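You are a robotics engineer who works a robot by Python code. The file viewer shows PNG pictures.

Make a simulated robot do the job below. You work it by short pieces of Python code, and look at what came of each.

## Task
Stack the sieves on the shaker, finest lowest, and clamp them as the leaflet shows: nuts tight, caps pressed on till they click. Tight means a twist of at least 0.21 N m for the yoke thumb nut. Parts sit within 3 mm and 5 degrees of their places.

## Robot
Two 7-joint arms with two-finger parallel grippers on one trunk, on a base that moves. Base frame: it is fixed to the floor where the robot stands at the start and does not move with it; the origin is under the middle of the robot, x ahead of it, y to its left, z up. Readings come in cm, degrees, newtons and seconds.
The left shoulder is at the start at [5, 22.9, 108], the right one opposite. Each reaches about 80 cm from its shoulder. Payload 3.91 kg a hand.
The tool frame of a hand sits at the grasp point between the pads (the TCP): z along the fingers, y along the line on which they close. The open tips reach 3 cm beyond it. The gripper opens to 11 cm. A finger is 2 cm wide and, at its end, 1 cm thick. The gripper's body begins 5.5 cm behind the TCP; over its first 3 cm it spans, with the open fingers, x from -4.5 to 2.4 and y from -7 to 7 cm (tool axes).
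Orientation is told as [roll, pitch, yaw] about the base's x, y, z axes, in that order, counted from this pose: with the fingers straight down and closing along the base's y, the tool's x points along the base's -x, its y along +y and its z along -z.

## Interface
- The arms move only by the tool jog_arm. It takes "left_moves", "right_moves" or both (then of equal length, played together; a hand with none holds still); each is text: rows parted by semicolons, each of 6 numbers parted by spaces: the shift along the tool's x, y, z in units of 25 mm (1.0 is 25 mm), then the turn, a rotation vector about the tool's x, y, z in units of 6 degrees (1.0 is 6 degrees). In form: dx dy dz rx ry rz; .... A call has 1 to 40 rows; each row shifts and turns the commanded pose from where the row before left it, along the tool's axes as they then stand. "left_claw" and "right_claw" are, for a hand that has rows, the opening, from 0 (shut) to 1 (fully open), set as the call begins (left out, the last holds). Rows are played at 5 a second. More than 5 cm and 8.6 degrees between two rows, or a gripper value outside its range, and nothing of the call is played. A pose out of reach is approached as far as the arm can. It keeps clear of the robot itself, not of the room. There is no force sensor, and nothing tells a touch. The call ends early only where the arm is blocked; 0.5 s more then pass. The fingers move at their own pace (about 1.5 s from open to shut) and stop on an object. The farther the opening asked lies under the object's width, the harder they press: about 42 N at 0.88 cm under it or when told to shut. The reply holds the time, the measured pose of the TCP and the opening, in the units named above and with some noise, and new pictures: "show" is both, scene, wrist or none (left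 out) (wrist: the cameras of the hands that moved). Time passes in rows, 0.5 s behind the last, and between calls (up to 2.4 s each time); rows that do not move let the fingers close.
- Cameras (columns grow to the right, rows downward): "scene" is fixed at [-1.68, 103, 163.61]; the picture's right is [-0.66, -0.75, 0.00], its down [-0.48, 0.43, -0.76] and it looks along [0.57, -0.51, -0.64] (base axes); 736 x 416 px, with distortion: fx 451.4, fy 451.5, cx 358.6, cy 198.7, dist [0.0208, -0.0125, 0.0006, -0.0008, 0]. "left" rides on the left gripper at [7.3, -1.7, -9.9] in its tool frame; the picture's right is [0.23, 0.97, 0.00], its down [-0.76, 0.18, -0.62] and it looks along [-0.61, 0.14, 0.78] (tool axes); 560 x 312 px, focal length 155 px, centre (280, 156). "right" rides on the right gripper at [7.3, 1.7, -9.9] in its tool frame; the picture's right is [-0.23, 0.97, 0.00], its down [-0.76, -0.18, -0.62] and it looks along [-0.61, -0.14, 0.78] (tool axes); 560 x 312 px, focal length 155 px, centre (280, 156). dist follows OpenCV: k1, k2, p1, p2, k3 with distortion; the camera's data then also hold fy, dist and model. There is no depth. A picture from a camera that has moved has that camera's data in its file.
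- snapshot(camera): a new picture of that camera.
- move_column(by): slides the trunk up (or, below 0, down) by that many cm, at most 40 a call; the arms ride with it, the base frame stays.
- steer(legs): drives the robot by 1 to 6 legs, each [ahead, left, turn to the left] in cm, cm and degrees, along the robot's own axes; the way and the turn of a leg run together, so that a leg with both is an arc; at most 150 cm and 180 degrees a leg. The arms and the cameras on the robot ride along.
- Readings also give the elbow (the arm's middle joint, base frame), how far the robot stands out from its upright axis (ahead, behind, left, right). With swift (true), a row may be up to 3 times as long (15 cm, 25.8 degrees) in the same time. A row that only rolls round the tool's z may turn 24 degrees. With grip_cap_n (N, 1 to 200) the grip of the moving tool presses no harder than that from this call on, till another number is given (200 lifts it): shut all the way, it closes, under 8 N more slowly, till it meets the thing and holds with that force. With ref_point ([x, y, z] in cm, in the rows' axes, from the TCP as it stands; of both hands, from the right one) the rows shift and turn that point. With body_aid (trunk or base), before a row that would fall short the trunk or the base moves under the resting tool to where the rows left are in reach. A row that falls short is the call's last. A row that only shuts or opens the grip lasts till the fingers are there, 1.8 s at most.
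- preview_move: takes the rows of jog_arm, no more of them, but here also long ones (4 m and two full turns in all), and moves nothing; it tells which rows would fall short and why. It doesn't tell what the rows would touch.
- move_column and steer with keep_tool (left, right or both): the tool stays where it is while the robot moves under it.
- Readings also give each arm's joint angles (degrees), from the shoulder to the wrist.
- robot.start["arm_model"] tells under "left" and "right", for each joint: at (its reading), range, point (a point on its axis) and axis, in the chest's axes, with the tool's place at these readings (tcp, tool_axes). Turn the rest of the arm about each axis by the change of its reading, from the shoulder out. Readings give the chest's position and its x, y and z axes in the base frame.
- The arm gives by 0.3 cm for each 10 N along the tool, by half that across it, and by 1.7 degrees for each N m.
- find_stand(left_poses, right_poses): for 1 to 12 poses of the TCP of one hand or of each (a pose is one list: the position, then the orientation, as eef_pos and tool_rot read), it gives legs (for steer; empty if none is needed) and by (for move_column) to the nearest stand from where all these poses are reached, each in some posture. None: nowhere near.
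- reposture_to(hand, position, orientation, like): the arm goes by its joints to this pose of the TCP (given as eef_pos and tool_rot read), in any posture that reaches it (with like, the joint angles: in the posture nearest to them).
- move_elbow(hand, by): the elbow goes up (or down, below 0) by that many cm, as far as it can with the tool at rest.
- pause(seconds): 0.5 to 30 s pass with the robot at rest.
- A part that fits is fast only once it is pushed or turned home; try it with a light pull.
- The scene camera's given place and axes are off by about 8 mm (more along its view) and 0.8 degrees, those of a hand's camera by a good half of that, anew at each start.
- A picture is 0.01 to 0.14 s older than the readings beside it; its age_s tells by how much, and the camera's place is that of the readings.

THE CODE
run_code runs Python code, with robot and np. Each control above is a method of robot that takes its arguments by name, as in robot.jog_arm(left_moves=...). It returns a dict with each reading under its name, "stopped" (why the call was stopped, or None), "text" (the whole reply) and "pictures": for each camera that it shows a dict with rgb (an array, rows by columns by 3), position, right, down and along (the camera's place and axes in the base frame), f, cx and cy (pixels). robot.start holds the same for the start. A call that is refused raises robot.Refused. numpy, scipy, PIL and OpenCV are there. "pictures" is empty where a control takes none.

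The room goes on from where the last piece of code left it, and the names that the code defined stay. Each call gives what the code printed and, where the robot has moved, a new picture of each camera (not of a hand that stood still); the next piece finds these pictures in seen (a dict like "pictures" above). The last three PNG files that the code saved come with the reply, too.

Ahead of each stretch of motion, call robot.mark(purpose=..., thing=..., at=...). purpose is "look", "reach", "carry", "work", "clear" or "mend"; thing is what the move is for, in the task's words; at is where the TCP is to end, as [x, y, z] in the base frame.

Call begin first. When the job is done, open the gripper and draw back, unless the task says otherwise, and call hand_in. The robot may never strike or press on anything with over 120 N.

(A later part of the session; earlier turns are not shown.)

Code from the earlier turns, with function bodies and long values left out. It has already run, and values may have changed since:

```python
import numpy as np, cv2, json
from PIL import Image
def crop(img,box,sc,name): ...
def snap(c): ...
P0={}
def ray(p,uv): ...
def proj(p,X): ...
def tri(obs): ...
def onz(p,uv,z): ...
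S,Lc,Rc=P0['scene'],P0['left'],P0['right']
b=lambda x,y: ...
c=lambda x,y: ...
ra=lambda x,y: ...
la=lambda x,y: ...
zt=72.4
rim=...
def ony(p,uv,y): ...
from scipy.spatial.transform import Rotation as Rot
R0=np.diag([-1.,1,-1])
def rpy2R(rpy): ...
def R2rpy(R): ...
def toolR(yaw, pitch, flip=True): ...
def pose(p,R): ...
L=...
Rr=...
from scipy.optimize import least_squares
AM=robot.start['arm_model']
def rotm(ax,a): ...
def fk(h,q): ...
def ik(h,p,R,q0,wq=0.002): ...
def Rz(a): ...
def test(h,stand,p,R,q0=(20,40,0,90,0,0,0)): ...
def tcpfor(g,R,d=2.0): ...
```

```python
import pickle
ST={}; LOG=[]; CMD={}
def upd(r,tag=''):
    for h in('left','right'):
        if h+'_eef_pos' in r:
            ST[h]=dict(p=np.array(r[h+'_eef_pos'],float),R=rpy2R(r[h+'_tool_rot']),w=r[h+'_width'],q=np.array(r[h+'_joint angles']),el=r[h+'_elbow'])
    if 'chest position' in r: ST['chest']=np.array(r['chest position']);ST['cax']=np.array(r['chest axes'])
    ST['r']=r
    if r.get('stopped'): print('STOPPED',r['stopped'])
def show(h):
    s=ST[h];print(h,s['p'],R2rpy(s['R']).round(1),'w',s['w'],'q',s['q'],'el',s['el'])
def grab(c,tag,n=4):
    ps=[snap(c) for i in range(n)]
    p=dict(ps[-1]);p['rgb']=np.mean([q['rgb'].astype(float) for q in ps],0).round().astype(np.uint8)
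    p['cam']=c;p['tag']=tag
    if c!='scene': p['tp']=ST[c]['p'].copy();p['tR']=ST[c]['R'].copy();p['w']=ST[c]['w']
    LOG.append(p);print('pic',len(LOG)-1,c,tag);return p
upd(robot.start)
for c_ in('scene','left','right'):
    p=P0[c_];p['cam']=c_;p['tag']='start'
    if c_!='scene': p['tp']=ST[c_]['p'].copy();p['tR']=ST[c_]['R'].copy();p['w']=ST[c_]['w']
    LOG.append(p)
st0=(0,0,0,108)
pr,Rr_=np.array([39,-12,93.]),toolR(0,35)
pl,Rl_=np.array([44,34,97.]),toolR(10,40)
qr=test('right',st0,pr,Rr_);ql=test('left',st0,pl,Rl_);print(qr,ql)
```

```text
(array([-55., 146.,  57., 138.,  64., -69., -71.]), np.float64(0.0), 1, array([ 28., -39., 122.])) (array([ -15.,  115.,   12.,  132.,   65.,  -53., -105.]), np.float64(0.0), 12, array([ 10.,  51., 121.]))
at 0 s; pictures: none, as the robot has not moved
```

```python
for q0 in [(60,30,-85,120,20,-85,-95),(30,50,-60,120,20,-70,-100)]:
    print(test('right',st0,pr,Rr_,q0),test('left',st0,pl,Rl_,q0))
```

```text
(array([101.,  41., -99., 138.,  59., -87., -81.]), np.float64(0.0), 6, array([ 29., -42., 112.])) (array([  81.,   82.,  -73.,  132.,   60.,  -77., -118.]), np.float64(0.0), 12, array([ 11.,  53., 108.]))
(array([  77.,   40.,  -76.,  138.,   52., -102.,  -91.]), np.float64(0.0), 6, array([ 29., -42., 103.])) (array([  72.,   81.,  -63.,  132.,   60.,  -78., -119.]), np.float64(0.0), 12, array([ 11.,  53., 107.]))
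at 0 s; pictures: none, as the robot has not moved
```

```python
pr,Rr_=np.array([40,-9,87.]),toolR(0,35)
pl,Rl_=np.array([46,38,93.]),toolR(12,40)
qr=test('right',st0,pr,Rr_,(50,30,-75,120,20,-90,-95));ql=test('left',st0,pl,Rl_,(40,60,-60,120,20,-60,-100));print(qr,ql)
robot.mark(purpose='reach',thing='pan (bottom of the sieve stack)',at=[40,-9,87])
r=robot.reposture_to(hand='right',position=[float(x) for x in pr],orientation=[float(x) for x in R2rpy(Rr_)],like=[float(x) for x in qr[0]]);upd(r);print(r['text'])
```

```text
(array([ 83.,  35., -95., 132.,  45., -92., -82.]), np.float64(0.0), 12, array([ 31., -39., 105.])) (array([  62.,   84.,  -61.,  125.,   55.,  -69., -122.]), np.float64(0.0), 19, array([ 10.,  54., 106.]))
clock: 5.1
left_eef_pos: [26.91, 22.77, 123.1]
left_tool_rot: [0.1, 0.1, 0.0]
left_width: 11.02
left_joint angles: [1.0, 139.4, 44.5, 104.3, -28.0, 105.4, -135.5]
left_elbow: [5.79, 41.97, 132.56]
right_eef_pos: [39.91, -9.0, 87.0]
right_tool_rot: [-0.1, 34.8, -179.8]
right_width: 10.99
right_joint angles: [82.3, 35.0, -94.9, 132.4, 44.5, -92.3, -82.2]
right_elbow: [31.33, -39.02, 104.26]
trunk travel left (down, up): [-30.0, 20.3]
robot x, y, heading: [-0.14, -0.3, -0.1]
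stands out: [42.5, 29.5, 49.4, 45.0]
chest position: [0.0, 0.1, 107.96]
chest axes: [[1.0, 0.0, 0.0], [0.0, 1.0, 0.0], [0.0, 0.0, 1.0]]
at 5 s; pictures: scene, right
```

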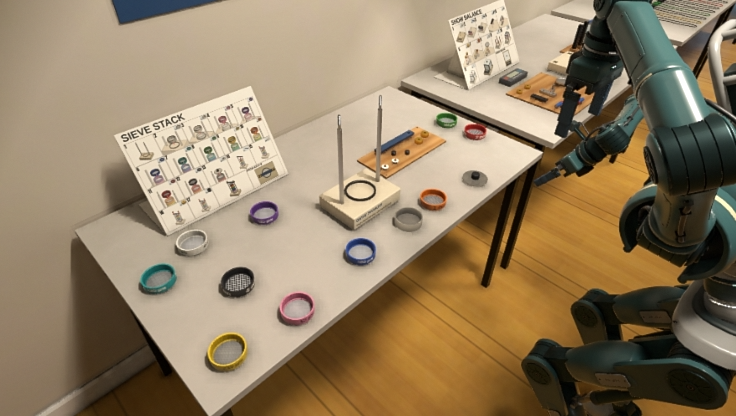

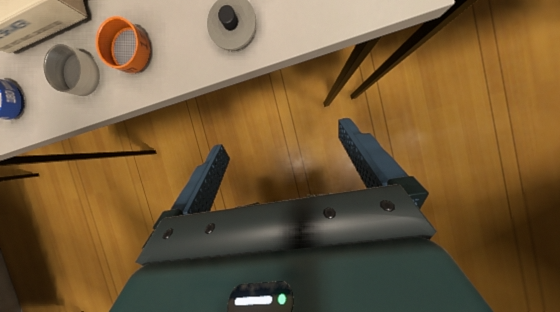

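```python
grab('right','ready0');grab('scene','ready0')
robot.mark(purpose='reach',thing='white sieve (finest)',at=[46,38,93])
r=robot.reposture_to(hand='left',position=[float(x) for x in pl],orientation=[float(x) for x in R2rpy(Rl_)],like=[float(x) for x in ql[0]]);upd(r);print(r['text'])
grab('left','ready0');p=grab('scene','ready0b')
crop(p['rgb'],(380,100,700,320),4,'a.png')
```

```text
pic 3 right ready0
pic 4 scene ready0
clock: 9.6
left_eef_pos: [45.99, 37.92, 92.93]
left_tool_rot: [-0.1, 39.9, -168.1]
left_width: 11.02
left_joint angles: [54.3, 83.0, -53.6, 125.1, 54.2, -69.9, -122.2]
left_elbow: [10.27, 53.6, 106.16]
right_eef_pos: [40.08, -8.86, 86.97]
right_tool_rot: [-0.1, 34.8, -179.8]
right_width: 10.99
right_joint angles: [82.1, 34.9, -95.2, 132.2, 44.1, -92.0, -82.1]
right_elbow: [31.31, -39.14, 104.48]
trunk travel left (down, up): [-30.0, 20.3]
robot x, y, heading: [-0.14, -0.3, -0.1]
stands out: [49.9, 29.5, 60.0, 45.0]
chest position: [0.04, 0.06, 108.33]
chest axes: [[1.0, 0.0, -0.0001], [0.0, 1.0, 0.0], [0.0001, 0.0, 1.0]]
pic 5 left ready0
pic 6 scene ready0b
at 10 s; pictures: scene, left, a.png
```

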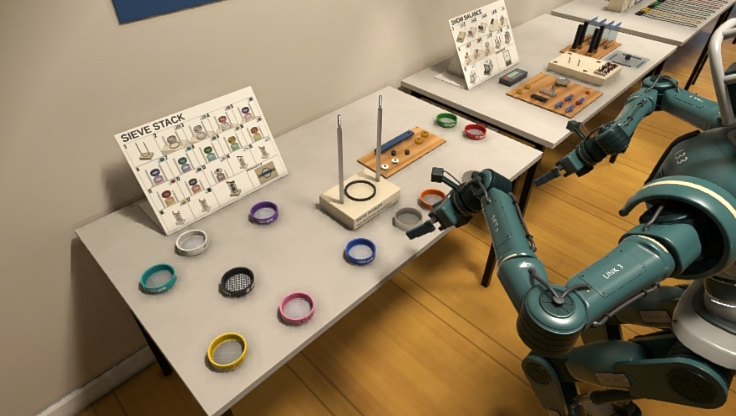

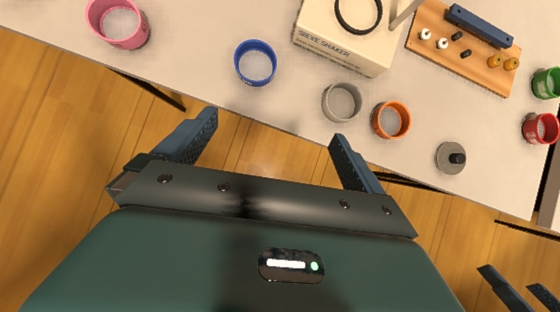

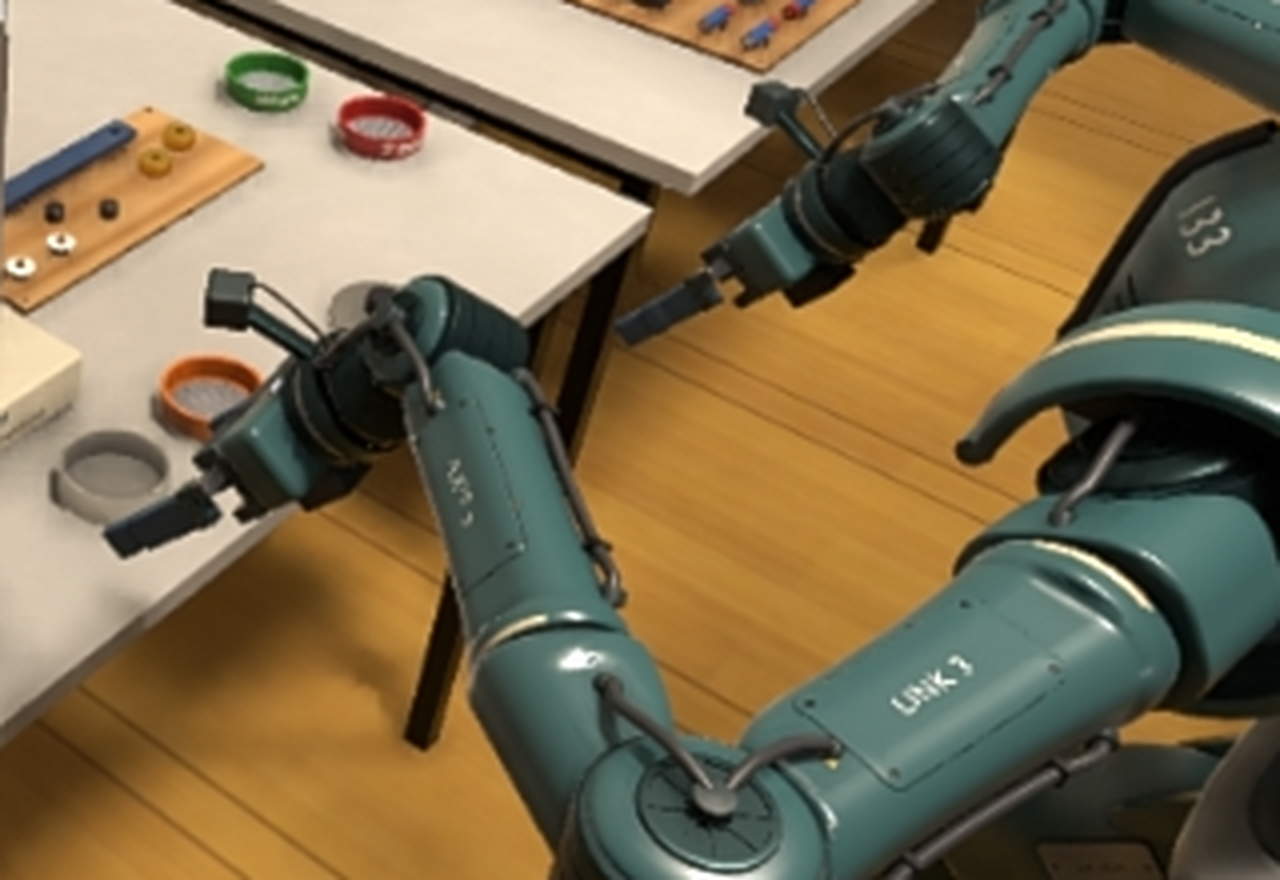

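```python
robot.mark(purpose='reach',thing='pan (bottom of the sieve stack)',at=[66.4,26.1,87])
r=robot.steer(legs=[[26.9,32.3,3]]);upd(r);print(r['text'])
pL=grab('left','stand');pR=grab('right','stand');p=grab('scene','stand')
crop(pR['rgb'],(0,0,560,312),2.5,'a.png');crop(pL['rgb'],(0,0,560,312),2.5,'b.png')
```

```text
clock: 13.2
left_eef_pos: [69.82, 73.51, 92.94]
left_tool_rot: [-0.2, 40.0, -165.0]
left_width: 11.02
left_joint angles: [54.3, 83.0, -53.6, 125.1, 54.2, -69.8, -122.2]
left_elbow: [33.0, 86.93, 106.1]
right_eef_pos: [66.46, 26.12, 86.91]
right_tool_rot: [-0.2, 35.0, -176.5]
right_width: 10.99
right_joint angles: [82.1, 34.9, -95.2, 132.2, 44.1, -92.0, -82.1]
right_elbow: [59.51, -4.19, 104.37]
trunk travel left (down, up): [-30.3, 20.0]
robot x, y, heading: [26.13, 33.28, 3.2]
stands out: [49.9, 29.5, 60.0, 45.0]
chest position: [26.06, 32.9, 108.32]
chest axes: [[0.9984, 0.0563, 0.0], [-0.0563, 0.9984, 0.0003], [0.0, -0.0002, 1.0]]
pic 7 left stand
pic 8 right stand
pic 9 scene stand
at 13 s; pictures: scene, right, left, a.png, b.png
```

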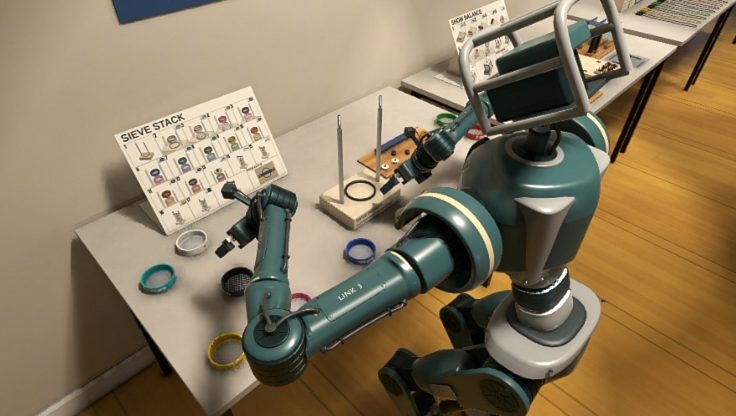

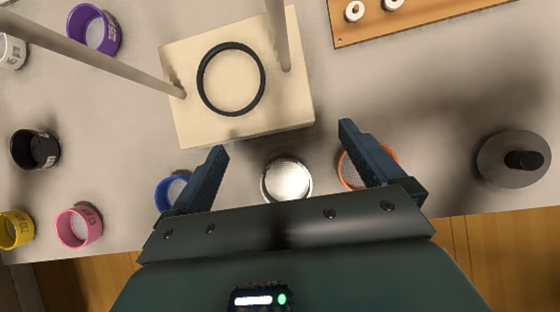

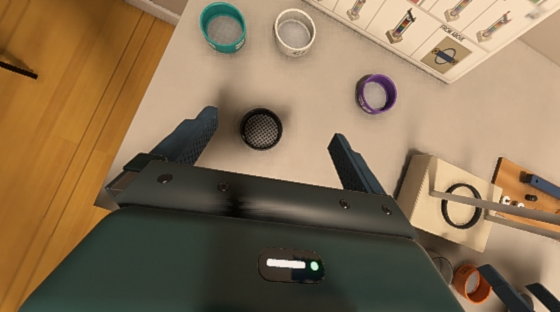

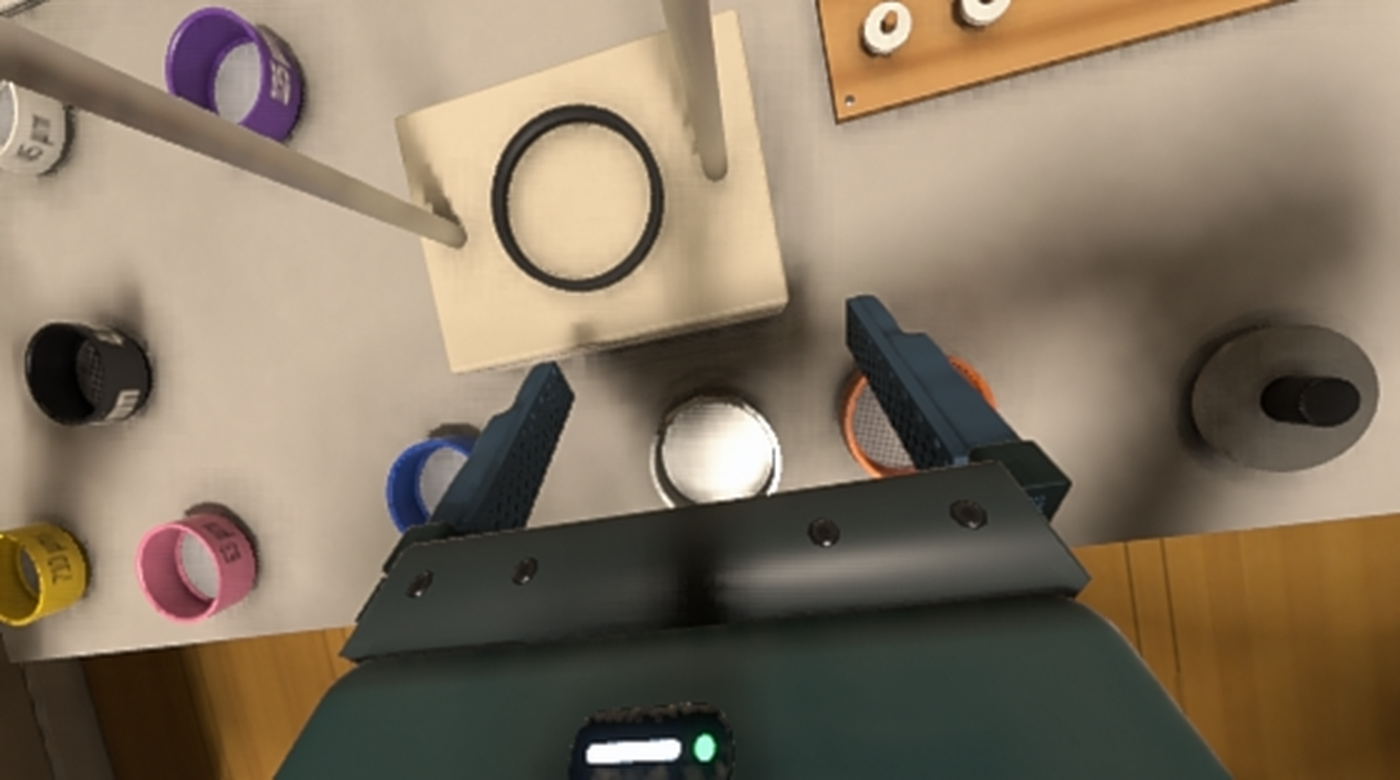

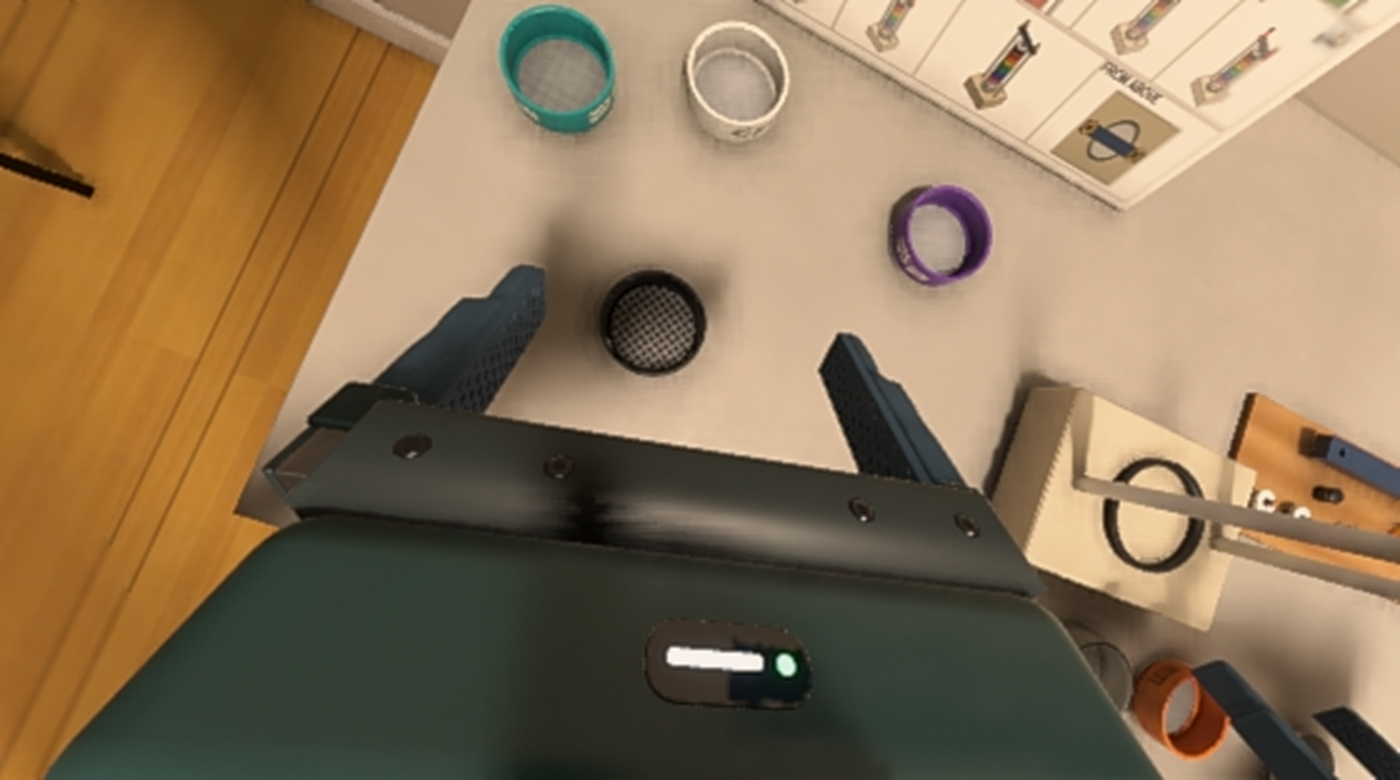

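```python
crop(LOG[5]['rgb'],(220,0,560,240),4,'a.png');crop(LOG[3]['rgb'],(0,0,470,170),3,'b.png');crop(LOG[8]['rgb'],(140,0,420,210),5,'c.png')
```

```text
at 13 s; pictures: a.png, b.png, c.png
```

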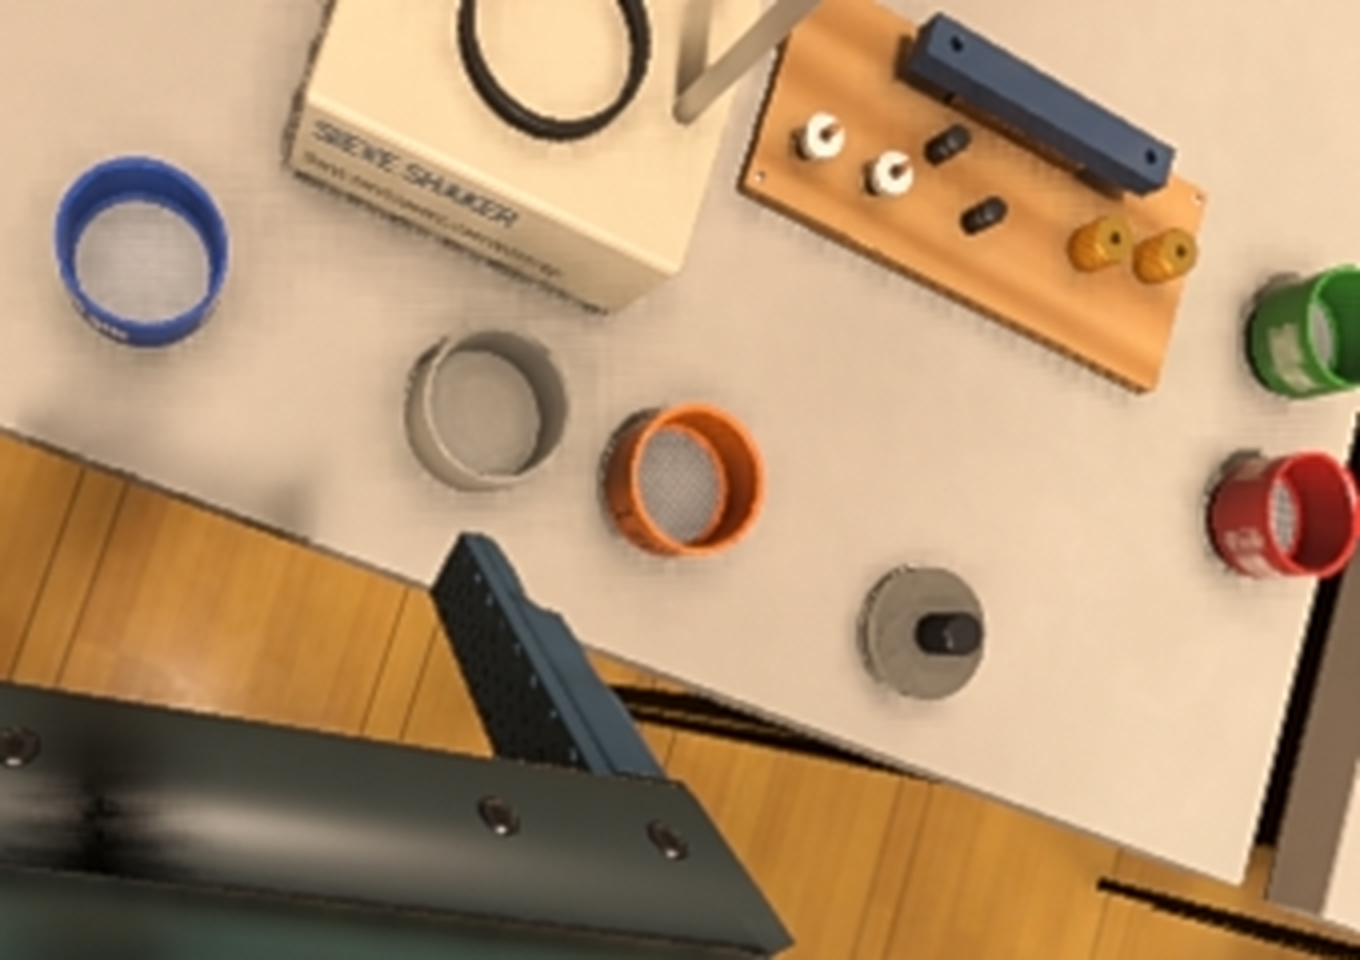

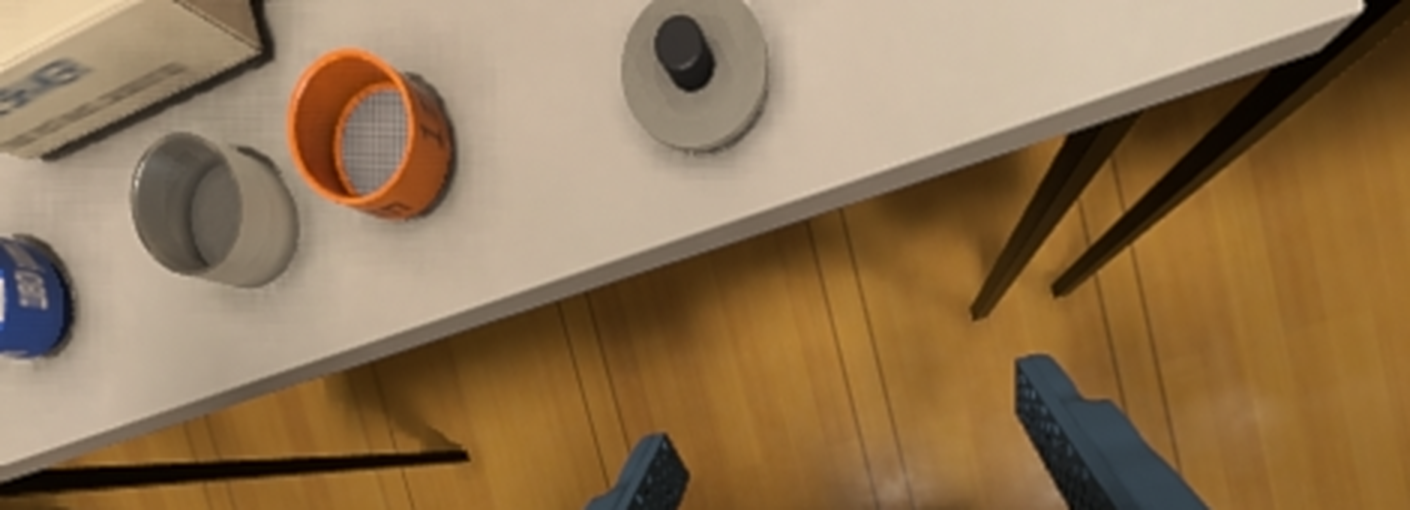

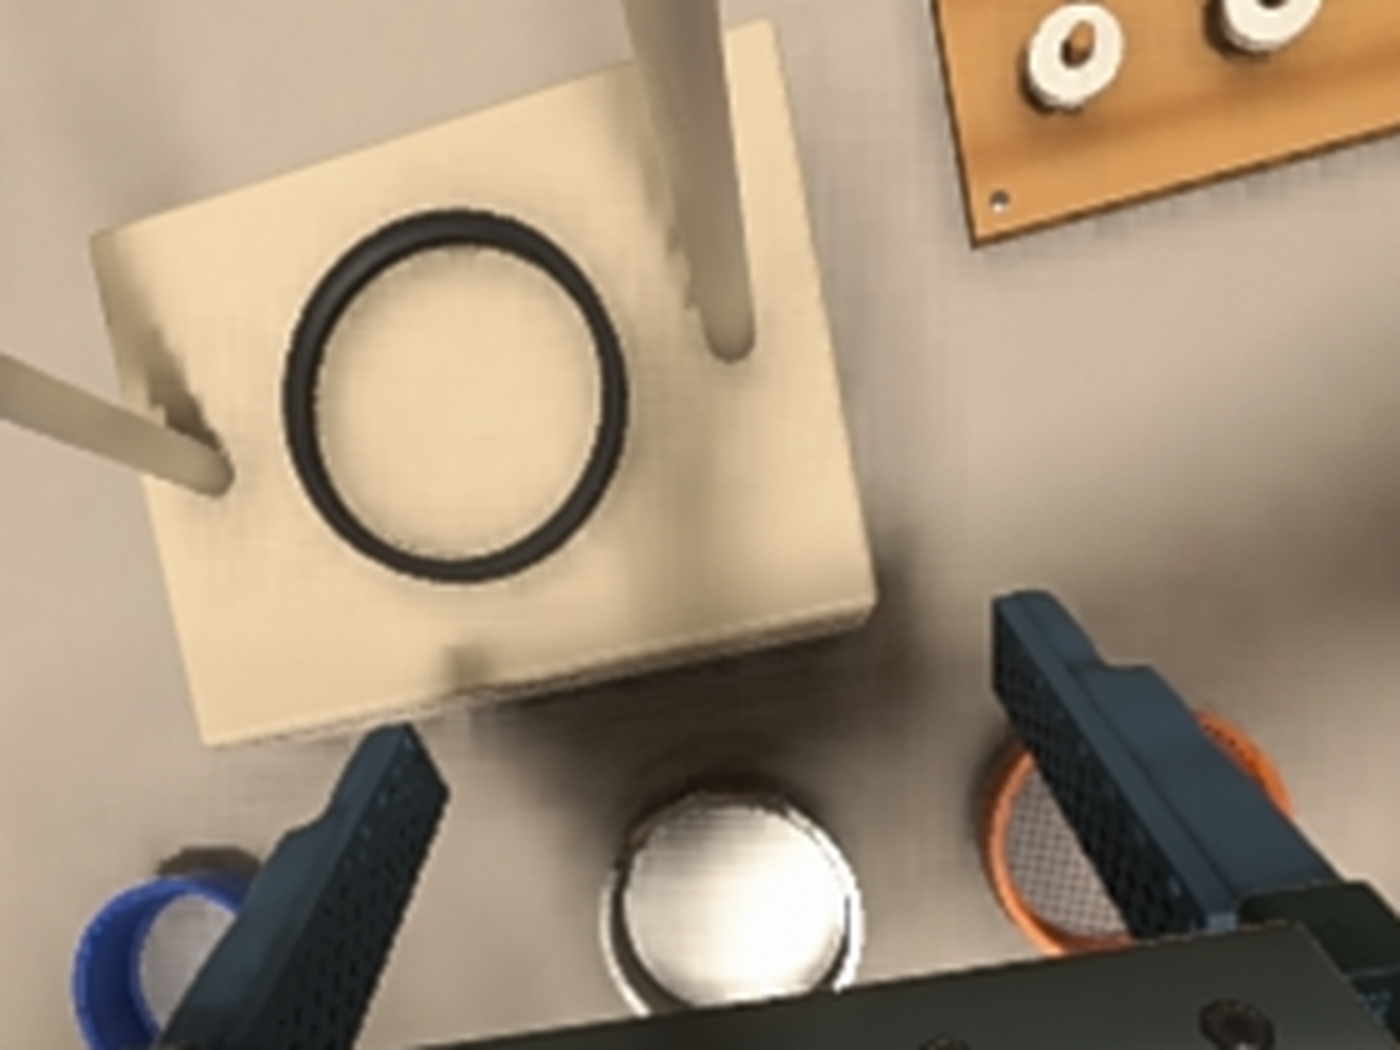

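```python
def Z(x0,y0,s): return lambda x,y:(x0+x/s-.5,y0+y/s-.5)
z5=Z(220,0,4);z3=Z(0,0,3);z8=Z(140,0,5);f25=Z(0,0,2.5)
OBS=[] # (pic, name, uv, sigma)
def add(i,d,f,s=0.5):
    for k,v in d.items(): OBS.append((i,k,np.array(f(*v)),s))
add(0,dict(sFL=(326,838),sFR=(603,655),sBL=(117,697),bFL=(520,586),bFR=(876,367),bBR=(703,280),bBL=(343,484),scFL=(519,569),w1=(511,520),w2=(571,484),knob=(1052,560),ring=(362,662),rLt=(235,208),rLb=(250,736),rRb=(466,602),rRt=(484,90),yh2=(654,317),n1=(712,355),n2=(748,317),sFLb=(326,897),pan=(652,815),orange=(800,703),red=(1052,297),green=(880,229)),b)
add(0,dict(blue=(1204,295),pink=(886,578),yellow=(536,800),black=(587,447),teal=(190,430),white=(359,252),purple=(721,102)),c,0.7)
add(0,dict(tFR=(543,151.5)),lambda x,y:(x,y),0.8)
add(2,dict(knob=(356,452),w1=(565,595),w2=(518,605),rLt=(1226,815),rLb=(865,513),sFL=(912,433),tFR=(17,452),bFL=(589,558),bFR=(302,618),scFL=(582,566),blue=(995,313),pan=(728,373),red=(192,621),green=(238,688),purple=(990,571),white=(1212,557)),ra,0.6)
add(1,dict(sFL=(586,352),sFR=(343,320),blue=(667,269),pan=(431,227),orange=(274,215),yellow=(1150,326),tFL=(1308,245)),la,0.6)
add(5,dict(sFL=(304,99),sFR=(679,272),sFLb=(288,166),sFRb=(606,313),bFL=(741,186),bFR=(1155,389),bBR=(1208,196),scFL=(760,177),w1=(822,135),w2=(891,173),yh1=(957,43),yh2=(1150,157),n1=(1115,238),n2=(1180,250),knob=(964,634),tFR=(1241,885),rRb=(686,110),blue=(141,241),pan=(496,404),orange=(697,478)),z5)
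add(3,dict(tFR=(1365,5),knob=(678,43),sFRb=(262,52),orange=(353,126),pan=(187,204)),z3)
add(8,dict(sBL=(90,238),sBR=(772,18),sFR=(877,601),sFL=(204,746),bFL=(976,245),scFL=(999,200),w1=(1075,54),ring=(454,392),rLb=(215,474),rRb=(731,339),pan=(735,925)),z8)
add(8,dict(knob=(1329,402),pink=(181,574),purple=(219,65),black=(68,373)),f25,0.8)
add(7,dict(sBL=(1087,392),sFL=(1028,560),sFR=(1207,630),sBR=(1256,470),ring=(1158,514),bBL=(1250,394),tFL=(236,512),teal=(556,60),white=(738,74),purple=(948,233),black=(653,322),yh1=(1342,454)),f25,0.7)
CAL={k:np.zeros(6) for k in('scene','left','right')}
def cal(p,d=None):
    d=CAL[p['cam']] if d is None else d
    Rc=np.stack([p['right'],p['down'],p['along']],1)
    q=dict(p);q['position']=p['position']+Rc@d[:3];Rn=Rc@Rot.from_rotvec(np.radians(d[3:])).as_matrix()
    q['right'],q['down'],q['along']=Rn.T;return q
PT={}
def BA(verbose=True):
    names=sorted({o[1] for o in OBS if sum(1 for x in OBS if x[1]==o[1])>1})
    ob=[o for o in OBS if o[1] in names]
    X0=np.array([tri([(cal(LOG[o[0]]),o[2]) for o in ob if o[1]==n])[0] for n in names])
    cams=list(CAL);sg={'scene':[.6,.6,1.2,.8,.8,.8],'left':[.4]*3+[.5]*3,'right':[.4]*3+[.5]*3}
    def f(x):
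        D={k:x[6*i:6*i+6] for i,k in enumerate(cams)};X=x[18:].reshape(-1,3);res=[]
        for i in sorted({o[0] for o in ob}):
            oo=[o for o in ob if o[0]==i];pc=cal(LOG[i],D[LOG[i]['cam']])
            uv=proj(pc,X[[names.index(o[1]) for o in oo]])
            res.append(((uv-np.array([o[2] for o in oo]))/np.array([o[3] for o in oo])[:,None]).ravel())
        return np.concatenate(res+[D[k]/sg[k] for k in cams])
    r=least_squares(f,np.r_[np.concatenate([CAL[k] for k in cams]),X0.ravel()],loss='soft_l1')
    sd=np.sqrt(np.diag(np.linalg.inv(r.jac.T@r.jac)))
    for i,k in enumerate(cams): CAL[k]=r.x[6*i:6*i+6];print(k,CAL[k].round(2),sd[6*i:6*i+6].round(2))
    for j,n in enumerate(names):
        PT[n]=r.x[18+3*j:21+3*j]
        if verbose: print(n,PT[n].round(2),sd[18+3*j:21+3*j].round(2),[(o[0],round(float(np.linalg.norm(proj(cal(LOG[o[0]]),PT[n])[0]-o[2])),1)) for o in ob if o[1]==n])
BA()
```

```text
scene [ 1.   -0.09  0.71  0.35 -0.07  0.02] [0.56 0.44 0.39 0.19 0.22 0.14]
left [ 0.34  0.61  0.01 -0.52  0.07  0.12] [0.16 0.22 0.28 0.18 0.14 0.14]
right [ 0.13 -0.55  0.04 -0.17  0.2   0.28] [0.11 0.2  0.27 0.19 0.11 0.09]
bBL [94.88 17.77 73.78] [0.39 0.48 0.45] [(0, 0.1), (7, 0.1)]
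bBR [ 95.58 -13.08  74.89] [1.02 1.08 0.73] [(0, 0.1), (5, 0.1)]
bFL [80.54 17.49 74.39] [0.18 0.1  0.33] [(0, 0.2), (2, 0.5), (5, 0.0), (8, 0.1)]
bFR [ 82.19 -13.91  74.77] [0.36 0.38 0.4 ] [(0, 0.7), (2, 0.3), (5, 0.2)]
black [73.41 76.01 75.93] [0.19 0.14 0.31] [(0, 0.5), (8, 0.6), (7, 0.3)]
blue [60.99 46.23 76.19] [0.19 0.12 0.34] [(0, 0.5), (2, 0.1), (1, 0.5), (5, 0.2)]
green [ 90.78 -24.23  76.26] [0.55 0.5  0.58] [(0, 0.2), (2, 0.5)]
knob [61.42 -3.66 76.33] [0.14 0.08 0.29] [(0, 0.4), (2, 0.4), (5, 0.4), (3, 0.2), (8, 0.5)]
n1 [88.35 -6.02 75.7 ] [1.03 1.09 0.79] [(0, 0.1), (5, 0.1)]
n2 [ 89.53 -10.4   76.01] [0.98 1.11 0.74] [(0, 0.0), (5, 0.0)]
orange [62.73 15.28 76.15] [0.16 0.1  0.29] [(0, 0.4), (1, 0.3), (5, 0.2), (3, 0.3)]
pan [61.49 27.12 76.24] [0.14 0.09 0.29] [(0, 0.3), (2, 0.2), (1, 0.7), (5, 0.8), (3, 0.3), (8, 0.6)]
pink [56.97 69.4  76.03] [0.21 0.22 0.31] [(0, 0.6), (8, 0.6)]
purple [91.48 57.05 75.96] [0.22 0.14 0.31] [(0, 0.4), (2, 2.1), (8, 1.3), (7, 0.2)]
rLb [76.41 39.69 78.75] [0.17 0.14 0.32] [(0, 0.4), (2, 1.2), (8, 0.3)]
rLt [ 76.45  39.64 107.38] [0.21 0.16 0.29] [(0, 0.3), (2, 0.3)]
rRb [77.03 24.84 79.09] [0.17 0.09 0.31] [(0, 0.4), (5, 0.1), (8, 0.1)]
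red [ 78.11 -25.31  76.57] [0.48 0.49 0.57] [(0, 0.2), (2, 0.3)]
ring [77.05 32.17 79.2 ] [0.15 0.1  0.3 ] [(0, 0.5), (8, 0.1), (7, 0.6)]
sBL [83.47 42.35 78.63] [0.16 0.13 0.31] [(0, 0.8), (8, 0.1), (7, 1.7)]
sBR [84.72 22.85 78.51] [0.22 0.1  0.35] [(8, 0.2), (7, 1.4)]
sFL [68.92 41.59 78.53] [0.15 0.1  0.29] [(0, 0.4), (2, 0.9), (1, 0.0), (5, 0.5), (8, 0.2), (7, 2.0)]
sFLb [68.9  41.49 74.55] [0.27 0.12 0.39] [(0, 0.2), (5, 0.1)]
sFR [70.14 21.96 78.51] [0.14 0.09 0.3 ] [(0, 0.7), (1, 0.5), (5, 0.4), (8, 0.2), (7, 0.8)]
sFRb [70.23 22.36 74.23] [0.21 0.14 0.31] [(5, 0.6), (3, 0.4)]
scFL [81.53 16.72 74.53] [0.19 0.11 0.34] [(0, 0.4), (2, 0.2), (5, 0.5), (8, 0.3)]
tFL [48.74 96.39 73.77] [0.26 0.28 0.43] [(1, 0.2), (7, 0.1)]
tFR [ 55.74 -34.55  73.93] [0.22 0.29 0.4 ] [(0, 1.6), (2, 0.3), (5, 0.9), (3, 0.5)]
teal [87.31 90.25 76.33] [0.32 0.2  0.46] [(0, 0.2), (7, 0.1)]
w1 [84.28 14.73 75.57] [0.2  0.11 0.34] [(0, 0.1), (2, 0.4), (5, 0.1), (8, 0.1)]
w2 [84.65  9.68 75.47] [0.32 0.21 0.37] [(0, 0.1), (2, 0.4), (5, 0.1)]
white [93.71 78.38 76.17] [0.24 0.15 0.35] [(0, 0.3), (2, 0.0), (7, 0.2)]
yellow [57.7  87.39 75.89] [0.29 0.2  0.44] [(0, 0.1), (1, 0.3)]
yh1 [92.17  9.54 76.53] [0.29 0.25 0.34] [(5, 0.1), (7, 0.3)]
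yh2 [92.55 -5.12 76.72] [0.97 0.93 0.69] [(0, 0.2), (5, 0.1)]
at 13 s; pictures: none, as the robot has not moved
```

```python
def t2w(p,X): return np.atleast_2d(X)@p['tR'].T+p['tp']
def overlay(p,curves,box,sc,name,pts=()):
    x0,y0,x1,y1=box
    im=np.array(Image.fromarray(p['rgb'][y0:y1,x0:x1]).resize((int((x1-x0)*sc),int((y1-y0)*sc)),Image.BICUBIC))
    pc=cal(p);cols=[(255,0,0),(0,255,0),(0,200,255),(255,0,255),(255,255,0)]
    for j,C in enumerate(curves):
        uv=(proj(pc,C)+.5-[x0,y0])*sc
        for u,v in uv:
            if abs(u)<1e4 and abs(v)<1e4: cv2.circle(im,(int(u),int(v)),1,cols[j%5],-1)
    for u,v in pts: cv2.circle(im,(int((u+.5-x0)*sc),int((v+.5-y0)*sc)),2,(255,255,0),-1)
    if name: Image.fromarray(im).save(name)
    return im
def circ(c_,r,n=72,R=np.eye(3)):
    a=np.linspace(0,2*np.pi,n,endpoint=False);return np.array(c_)+r*np.stack([np.cos(a),np.sin(a),0*a],1)@R.T
def seg(a,b_,n=20): return np.linspace(a,b_,n)
def fingers(p):
    w=p['w']/2;C=[]
    for s in(-1,1):
        C+= [seg([1,s*w,3],[1,s*w,-3]),seg([-1,s*w,3],[-1,s*w,-3]),seg([1,s*w,3],[-1,s*w,3],8)]
    return t2w(p,np.vstack(C))
overlay(LOG[3],[fingers(LOG[3])],(140,100,440,230),5,'a.png')
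overlay(LOG[7],[fingers(LOG[7])],(120,90,420,220),5,'b.png')
overlay(LOG[5],[circ(PT[k],3.8) for k in('blue','pan','orange')]+[circ(PT[k]-[0,0,2.3],3.8) for k in('blue','pan','orange')],(220,25,430,150),7,'c.png')
```

```text
at 13 s; pictures: a.png, b.png, c.png
```

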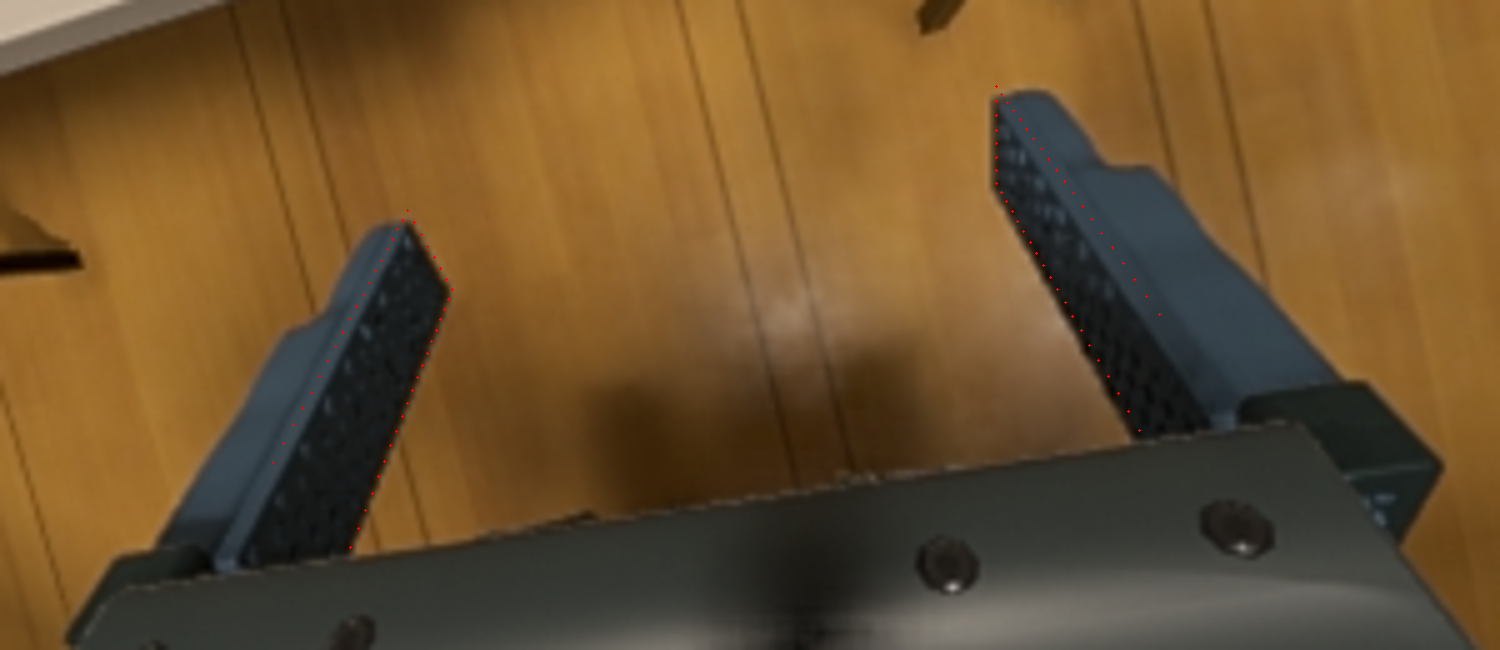

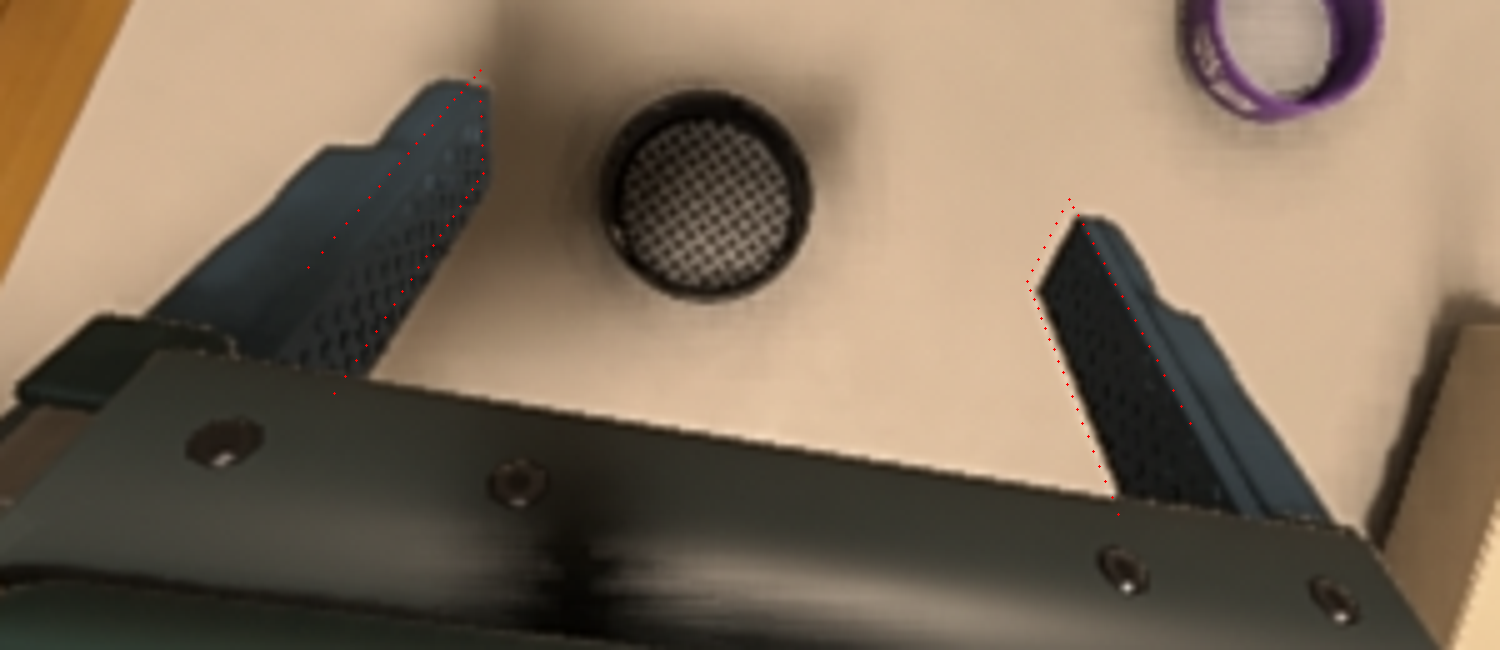

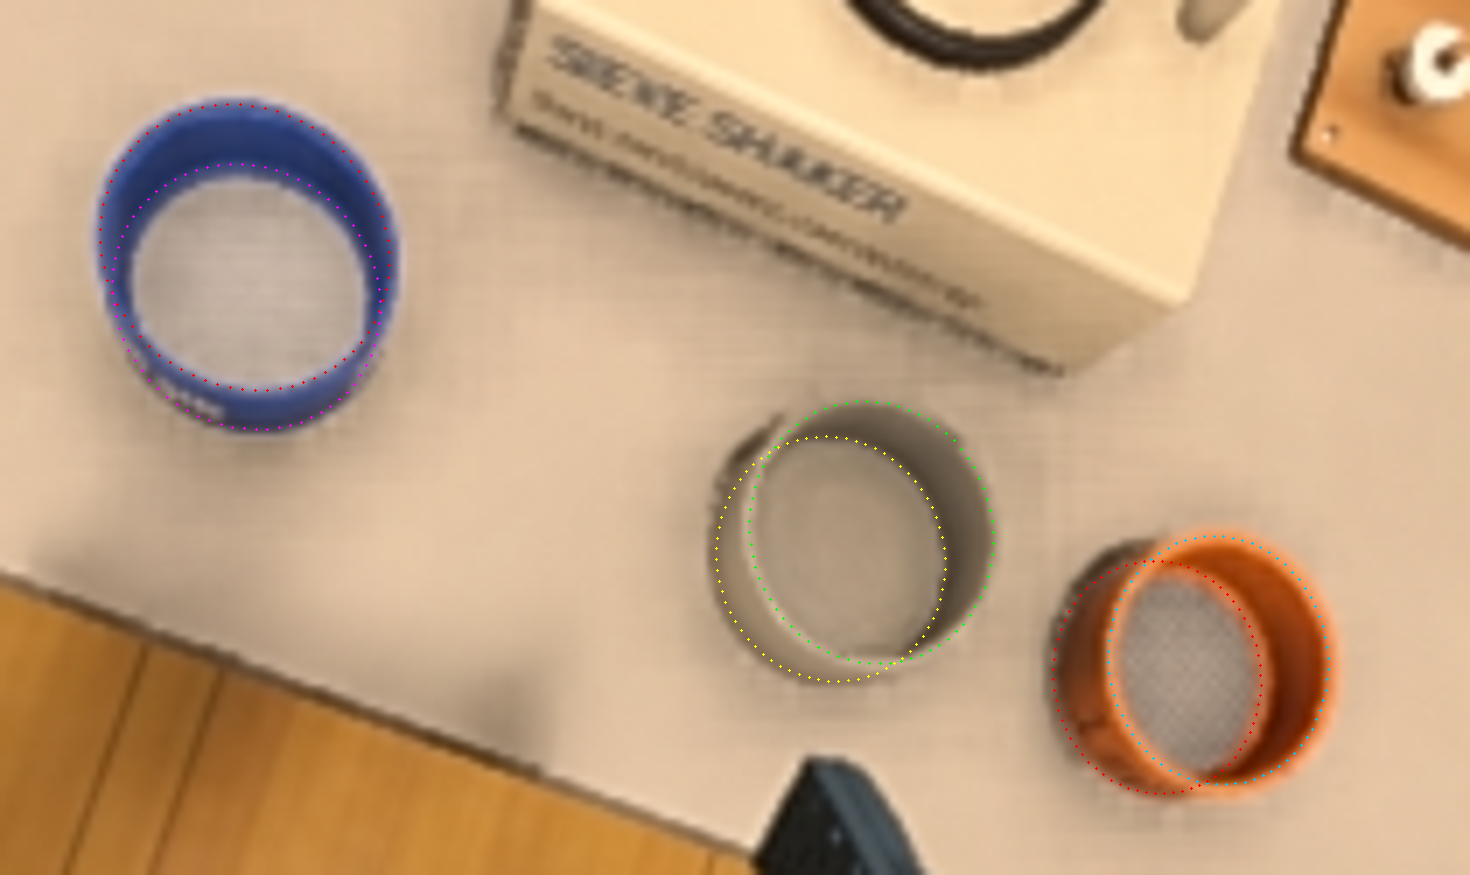

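```python
FO=[] # finger tip corner obs: (pic, sx, sy, uv)
fr=Z(140,100,5);fl=Z(120,90,5)
FO+=[(3,1,1,fr(997,97)),(3,-1,1,fr(995,188)),(3,1,-1,fr(409,222)),(3,-1,-1,fr(449,293)),(7,1,-1,fl(489,88)),(7,-1,-1,fl(490,184)),(7,1,1,fl(1081,215)),(7,-1,1,fl(1038,291))]
FP=np.array([.95,3.0,0.])
def BA(verbose=True):
    global FP
    names=sorted({o[1] for o in OBS if sum(1 for x in OBS if x[1]==o[1])>1})
    ob=[o for o in OBS if o[1] in names]
    X0=np.array([tri([(cal(LOG[o[0]]),o[2]) for o in ob if o[1]==n])[0] for n in names])
    cams=list(CAL);sg={'scene':[.6,.6,1.2,.8,.8,.8],'left':[.4]*3+[.5]*3,'right':[.4]*3+[.5]*3}
    G={i:[o for o in ob if o[0]==i] for i in sorted({o[0] for o in ob})}
    G={i:([names.index(o[1]) for o in oo],np.array([o[2] for o in oo]),np.array([o[3] for o in oo])[:,None]) for i,oo in G.items()}
    def f(x):
        D={k:x[6*i:6*i+6] for i,k in enumerate(cams)};fp=x[18:21];X=x[21:].reshape(-1,3);res=[]
        for i,(ix,uv,s_) in G.items():
            res.append(((proj(cal(LOG[i],D[LOG[i]['cam']]),X[ix])-uv)/s_).ravel())
        for i,sx,sy,uv in FO:
            p=LOG[i];res.append((proj(cal(p,D[p['cam']]),t2w(p,[sx*fp[0],sy*(p['w']/2+fp[2]),fp[1]]))[0]-uv)/.35)
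        return np.concatenate(res+[D[k]/sg[k] for k in cams]+[(fp-[.95,3,0])/[.1,.07,.03]])
    r=least_squares(f,np.r_[np.concatenate([CAL[k] for k in cams]),FP,X0.ravel()],loss='soft_l1')
    sd=np.sqrt(np.diag(np.linalg.inv(r.jac.T@r.jac)));FP=r.x[18:21];print('FP',FP.round(2))
    for i,k in enumerate(cams): CAL[k]=r.x[6*i:6*i+6];print(k,CAL[k].round(2),sd[6*i:6*i+6].round(2))
    for j,n in enumerate(names):
        PT[n]=r.x[21+3*j:24+3*j]
        if verbose is True or (verbose and n in verbose): print(n,PT[n].round(2),sd[21+3*j:24+3*j].round(2),[(o[0],round(float(np.linalg.norm(proj(cal(LOG[o[0]]),PT[n])[0]-o[2])),1)) for o in ob if o[1]==n])
BA(['pan','ring','rLb','rRb','sFL','sFR','sBL','sBR','sFLb','sFRb','tFR','tFL','white','blue','orange','bFL'])

from scipy.spatial.transform import Slerp
def plan(start,wps,v=4.0,w=7.0,acc=1.3,rad=4.0,vend=0.5):
    """smooth pose samples (5/s) from start through waypoints [(p,R)], corners rounded"""
    P=[np.array(start[0],float)]+[np.array(x[0],float) for x in wps];Rs=Rot.from_matrix([start[1]]+[x[1] for x in wps])
    n=len(P);L=[max(np.linalg.norm(P[i+1]-P[i]),np.degrees((Rs[i].inv()*Rs[i+1]).magnitude())*v/w,1e-4) for i in range(n-1)]
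    s=np.r_[0,np.cumsum(L)];sl=Slerp(s,Rs);Pa=np.array(P)
    lin=lambda t:np.array([np.interp(t,s,Pa[:,k]) for k in range(3)])
    def at(t):
        for i in range(1,n-1):
            r_=min(rad,L[i-1]*(.5 if i>1 else .7),L[i]*(.5 if i<n-2 else .7))
            if abs(t-s[i])<r_:
                u=(t-s[i]+r_)/(2*r_);return (1-u)**2*lin(s[i]-r_)+2*u*(1-u)*P[i]+u*u*lin(s[i]+r_)
        return lin(t)
    T=s[-1]
    for N in range(1,200):
        k=np.arange(N);st=np.minimum(np.minimum(v,acc*(k+.7)),vend+acc*.8*(N-1-k))
        if st.sum()>=T: break
    ts=np.minimum(np.cumsum(st)*T/st.sum(),T)
    return [(at(t),sl(t).as_matrix()) for t in ts]
def rows(start,poses):
    p,R=start;out=[]
    for q,Q in poses:
        d=R.T@(q-p)/2.5;w=np.degrees(Rot.from_matrix(R.T@Q).as_rotvec())/6
        out.append(' '.join('%.4f'%x for x in np.r_[d,w]));p,R=q,Q
    return out
def cur(h): return CMD[h] if h in CMD else (ST[h]['p'],ST[h]['R'])
ZR='0 0 0 0 0 0'
def go(left=None,right=None,lc=None,rc=None,preview=False,wait=0,raw=False,extra={},**kw):
    A={};E={}
    for h,wp in(('left',left),('right',right)):
        if wp is not None:
            st=cur(h);ps=(wp if raw else plan(st,wp,**kw)) if len(wp) else [st];A[h]=[ZR]*wait+rows(st,ps);E[h]=ps[-1]
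    n=max(len(x) for x in A.values())
    for h in A: A[h]+=[ZR]*(n-len(A[h]))
    if preview:
        r=robot.preview_move(**{h+'_moves':';'.join(A[h][:40]) for h in A});print(n,'rows:',r['text']);return r
    for i in range(0,n,40):
        a={h+'_moves':';'.join(A[h][i:i+40]) for h in A}
        if i==0:
            if lc is not None:a['left_claw']=lc/11
            if rc is not None:a['right_claw']=rc/11
        r=robot.jog_arm(**a,**extra);upd(r)
        if r['stopped']: break
    for h in A:
        CMD[h]=E[h];e=ST[h]['p']-E[h][0];ew=np.degrees(Rot.from_matrix(ST[h]['R']@E[h][1].T).as_rotvec())
        print(n,'rows',h,ST[h]['p'],'err',e.round(2),ew.round(1),'w',ST[h]['w'],'q',ST[h]['q'],'el',ST[h]['el'],'cz',ST['chest'][2])
        if r['stopped']: CMD.pop(h)
    extra_txt=[l for l in r['text'].split('\n') if not l.startswith(('clock','left_','right_','trunk','robot x','stands','chest'))]
    if extra_txt: print(extra_txt)
    return r
def sieve_tcp(rimc,yaw,pit,depth=1.4):
    R=toolR(yaw,pit);corner=R@np.array([-.95,0,3.]);fw=Rz(yaw)@[1,0,0]
    return np.array(rimc)-[0,0,depth]-corner-0.15*fw,R
def mark(pu,th,at): robot.mark(purpose=pu,thing=th,at=[round(float(x),1) for x in at])
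UP=np.array([0,0,1.])
gp,gR=sieve_tcp(PT['pan'],3,35);print(gp)
go(right=[(gp+3.5*UP,gR),(gp,gR)],preview=True)
```

```text
FP [ 0.93  2.97 -0.01]
scene [0.59 0.04 0.63 0.38 0.06 0.01] [0.48 0.42 0.33 0.18 0.2  0.14]
left [ 0.09  0.32  0.12 -0.69  0.27  0.31] [0.04 0.06 0.11 0.08 0.08 0.07]
right [ 0.15 -0.7   0.08 -0.32  0.18  0.29] [0.03 0.06 0.11 0.1  0.06 0.07]
bFL [80.65 17.48 74.26] [0.14 0.08 0.21] [(0, 0.2), (2, 0.6), (5, 0.2), (8, 0.1)]
blue [61.14 46.35 76.02] [0.15 0.11 0.23] [(0, 0.6), (2, 0.1), (1, 0.6), (5, 0.3)]
orange [62.84 15.32 76.01] [0.11 0.09 0.13] [(0, 0.4), (1, 0.4), (5, 0.2), (3, 0.4)]
pan [61.59 27.16 76.14] [0.08 0.1  0.13] [(0, 0.3), (2, 0.3), (1, 1.0), (5, 1.3), (3, 0.4), (8, 1.0)]
rLb [76.54 39.73 78.62] [0.12 0.13 0.2 ] [(0, 0.5), (2, 1.2), (8, 0.3)]
rRb [77.19 24.85 78.92] [0.11 0.06 0.17] [(0, 0.3), (5, 0.2), (8, 0.2)]
ring [77.16 32.17 79.11] [0.08 0.07 0.15] [(0, 0.5), (8, 0.0), (7, 0.3)]
sBL [83.59 42.37 78.52] [0.11 0.12 0.17] [(0, 0.9), (8, 0.1), (7, 1.5)]
sBR [84.75 22.84 78.48] [0.18 0.07 0.22] [(8, 0.2), (7, 1.3)]
sFL [69.02 41.65 78.43] [0.08 0.09 0.14] [(0, 0.4), (2, 0.9), (1, 0.2), (5, 0.7), (8, 0.1), (7, 1.7)]
sFLb [68.98 41.59 74.47] [0.24 0.1  0.3 ] [(0, 0.2), (5, 0.1)]
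sFR [70.23 21.97 78.43] [0.07 0.06 0.15] [(0, 0.8), (1, 0.7), (5, 0.2), (8, 0.1), (7, 0.4)]
sFRb [70.37 22.43 74.08] [0.17 0.13 0.16] [(5, 0.6), (3, 0.4)]
tFL [48.96 96.67 73.56] [0.22 0.27 0.36] [(1, 0.6), (7, 0.2)]
tFR [ 55.65 -34.3   74.11] [0.19 0.26 0.29] [(0, 1.8), (2, 0.1), (5, 1.0), (3, 0.6)]
white [93.83 78.48 76.04] [0.2  0.13 0.23] [(0, 0.3), (2, 0.1), (7, 0.1)]
[60.50058792 27.09911901 77.73776185]
7 rows: every row is in reach
at 13 s; pictures: scene
```

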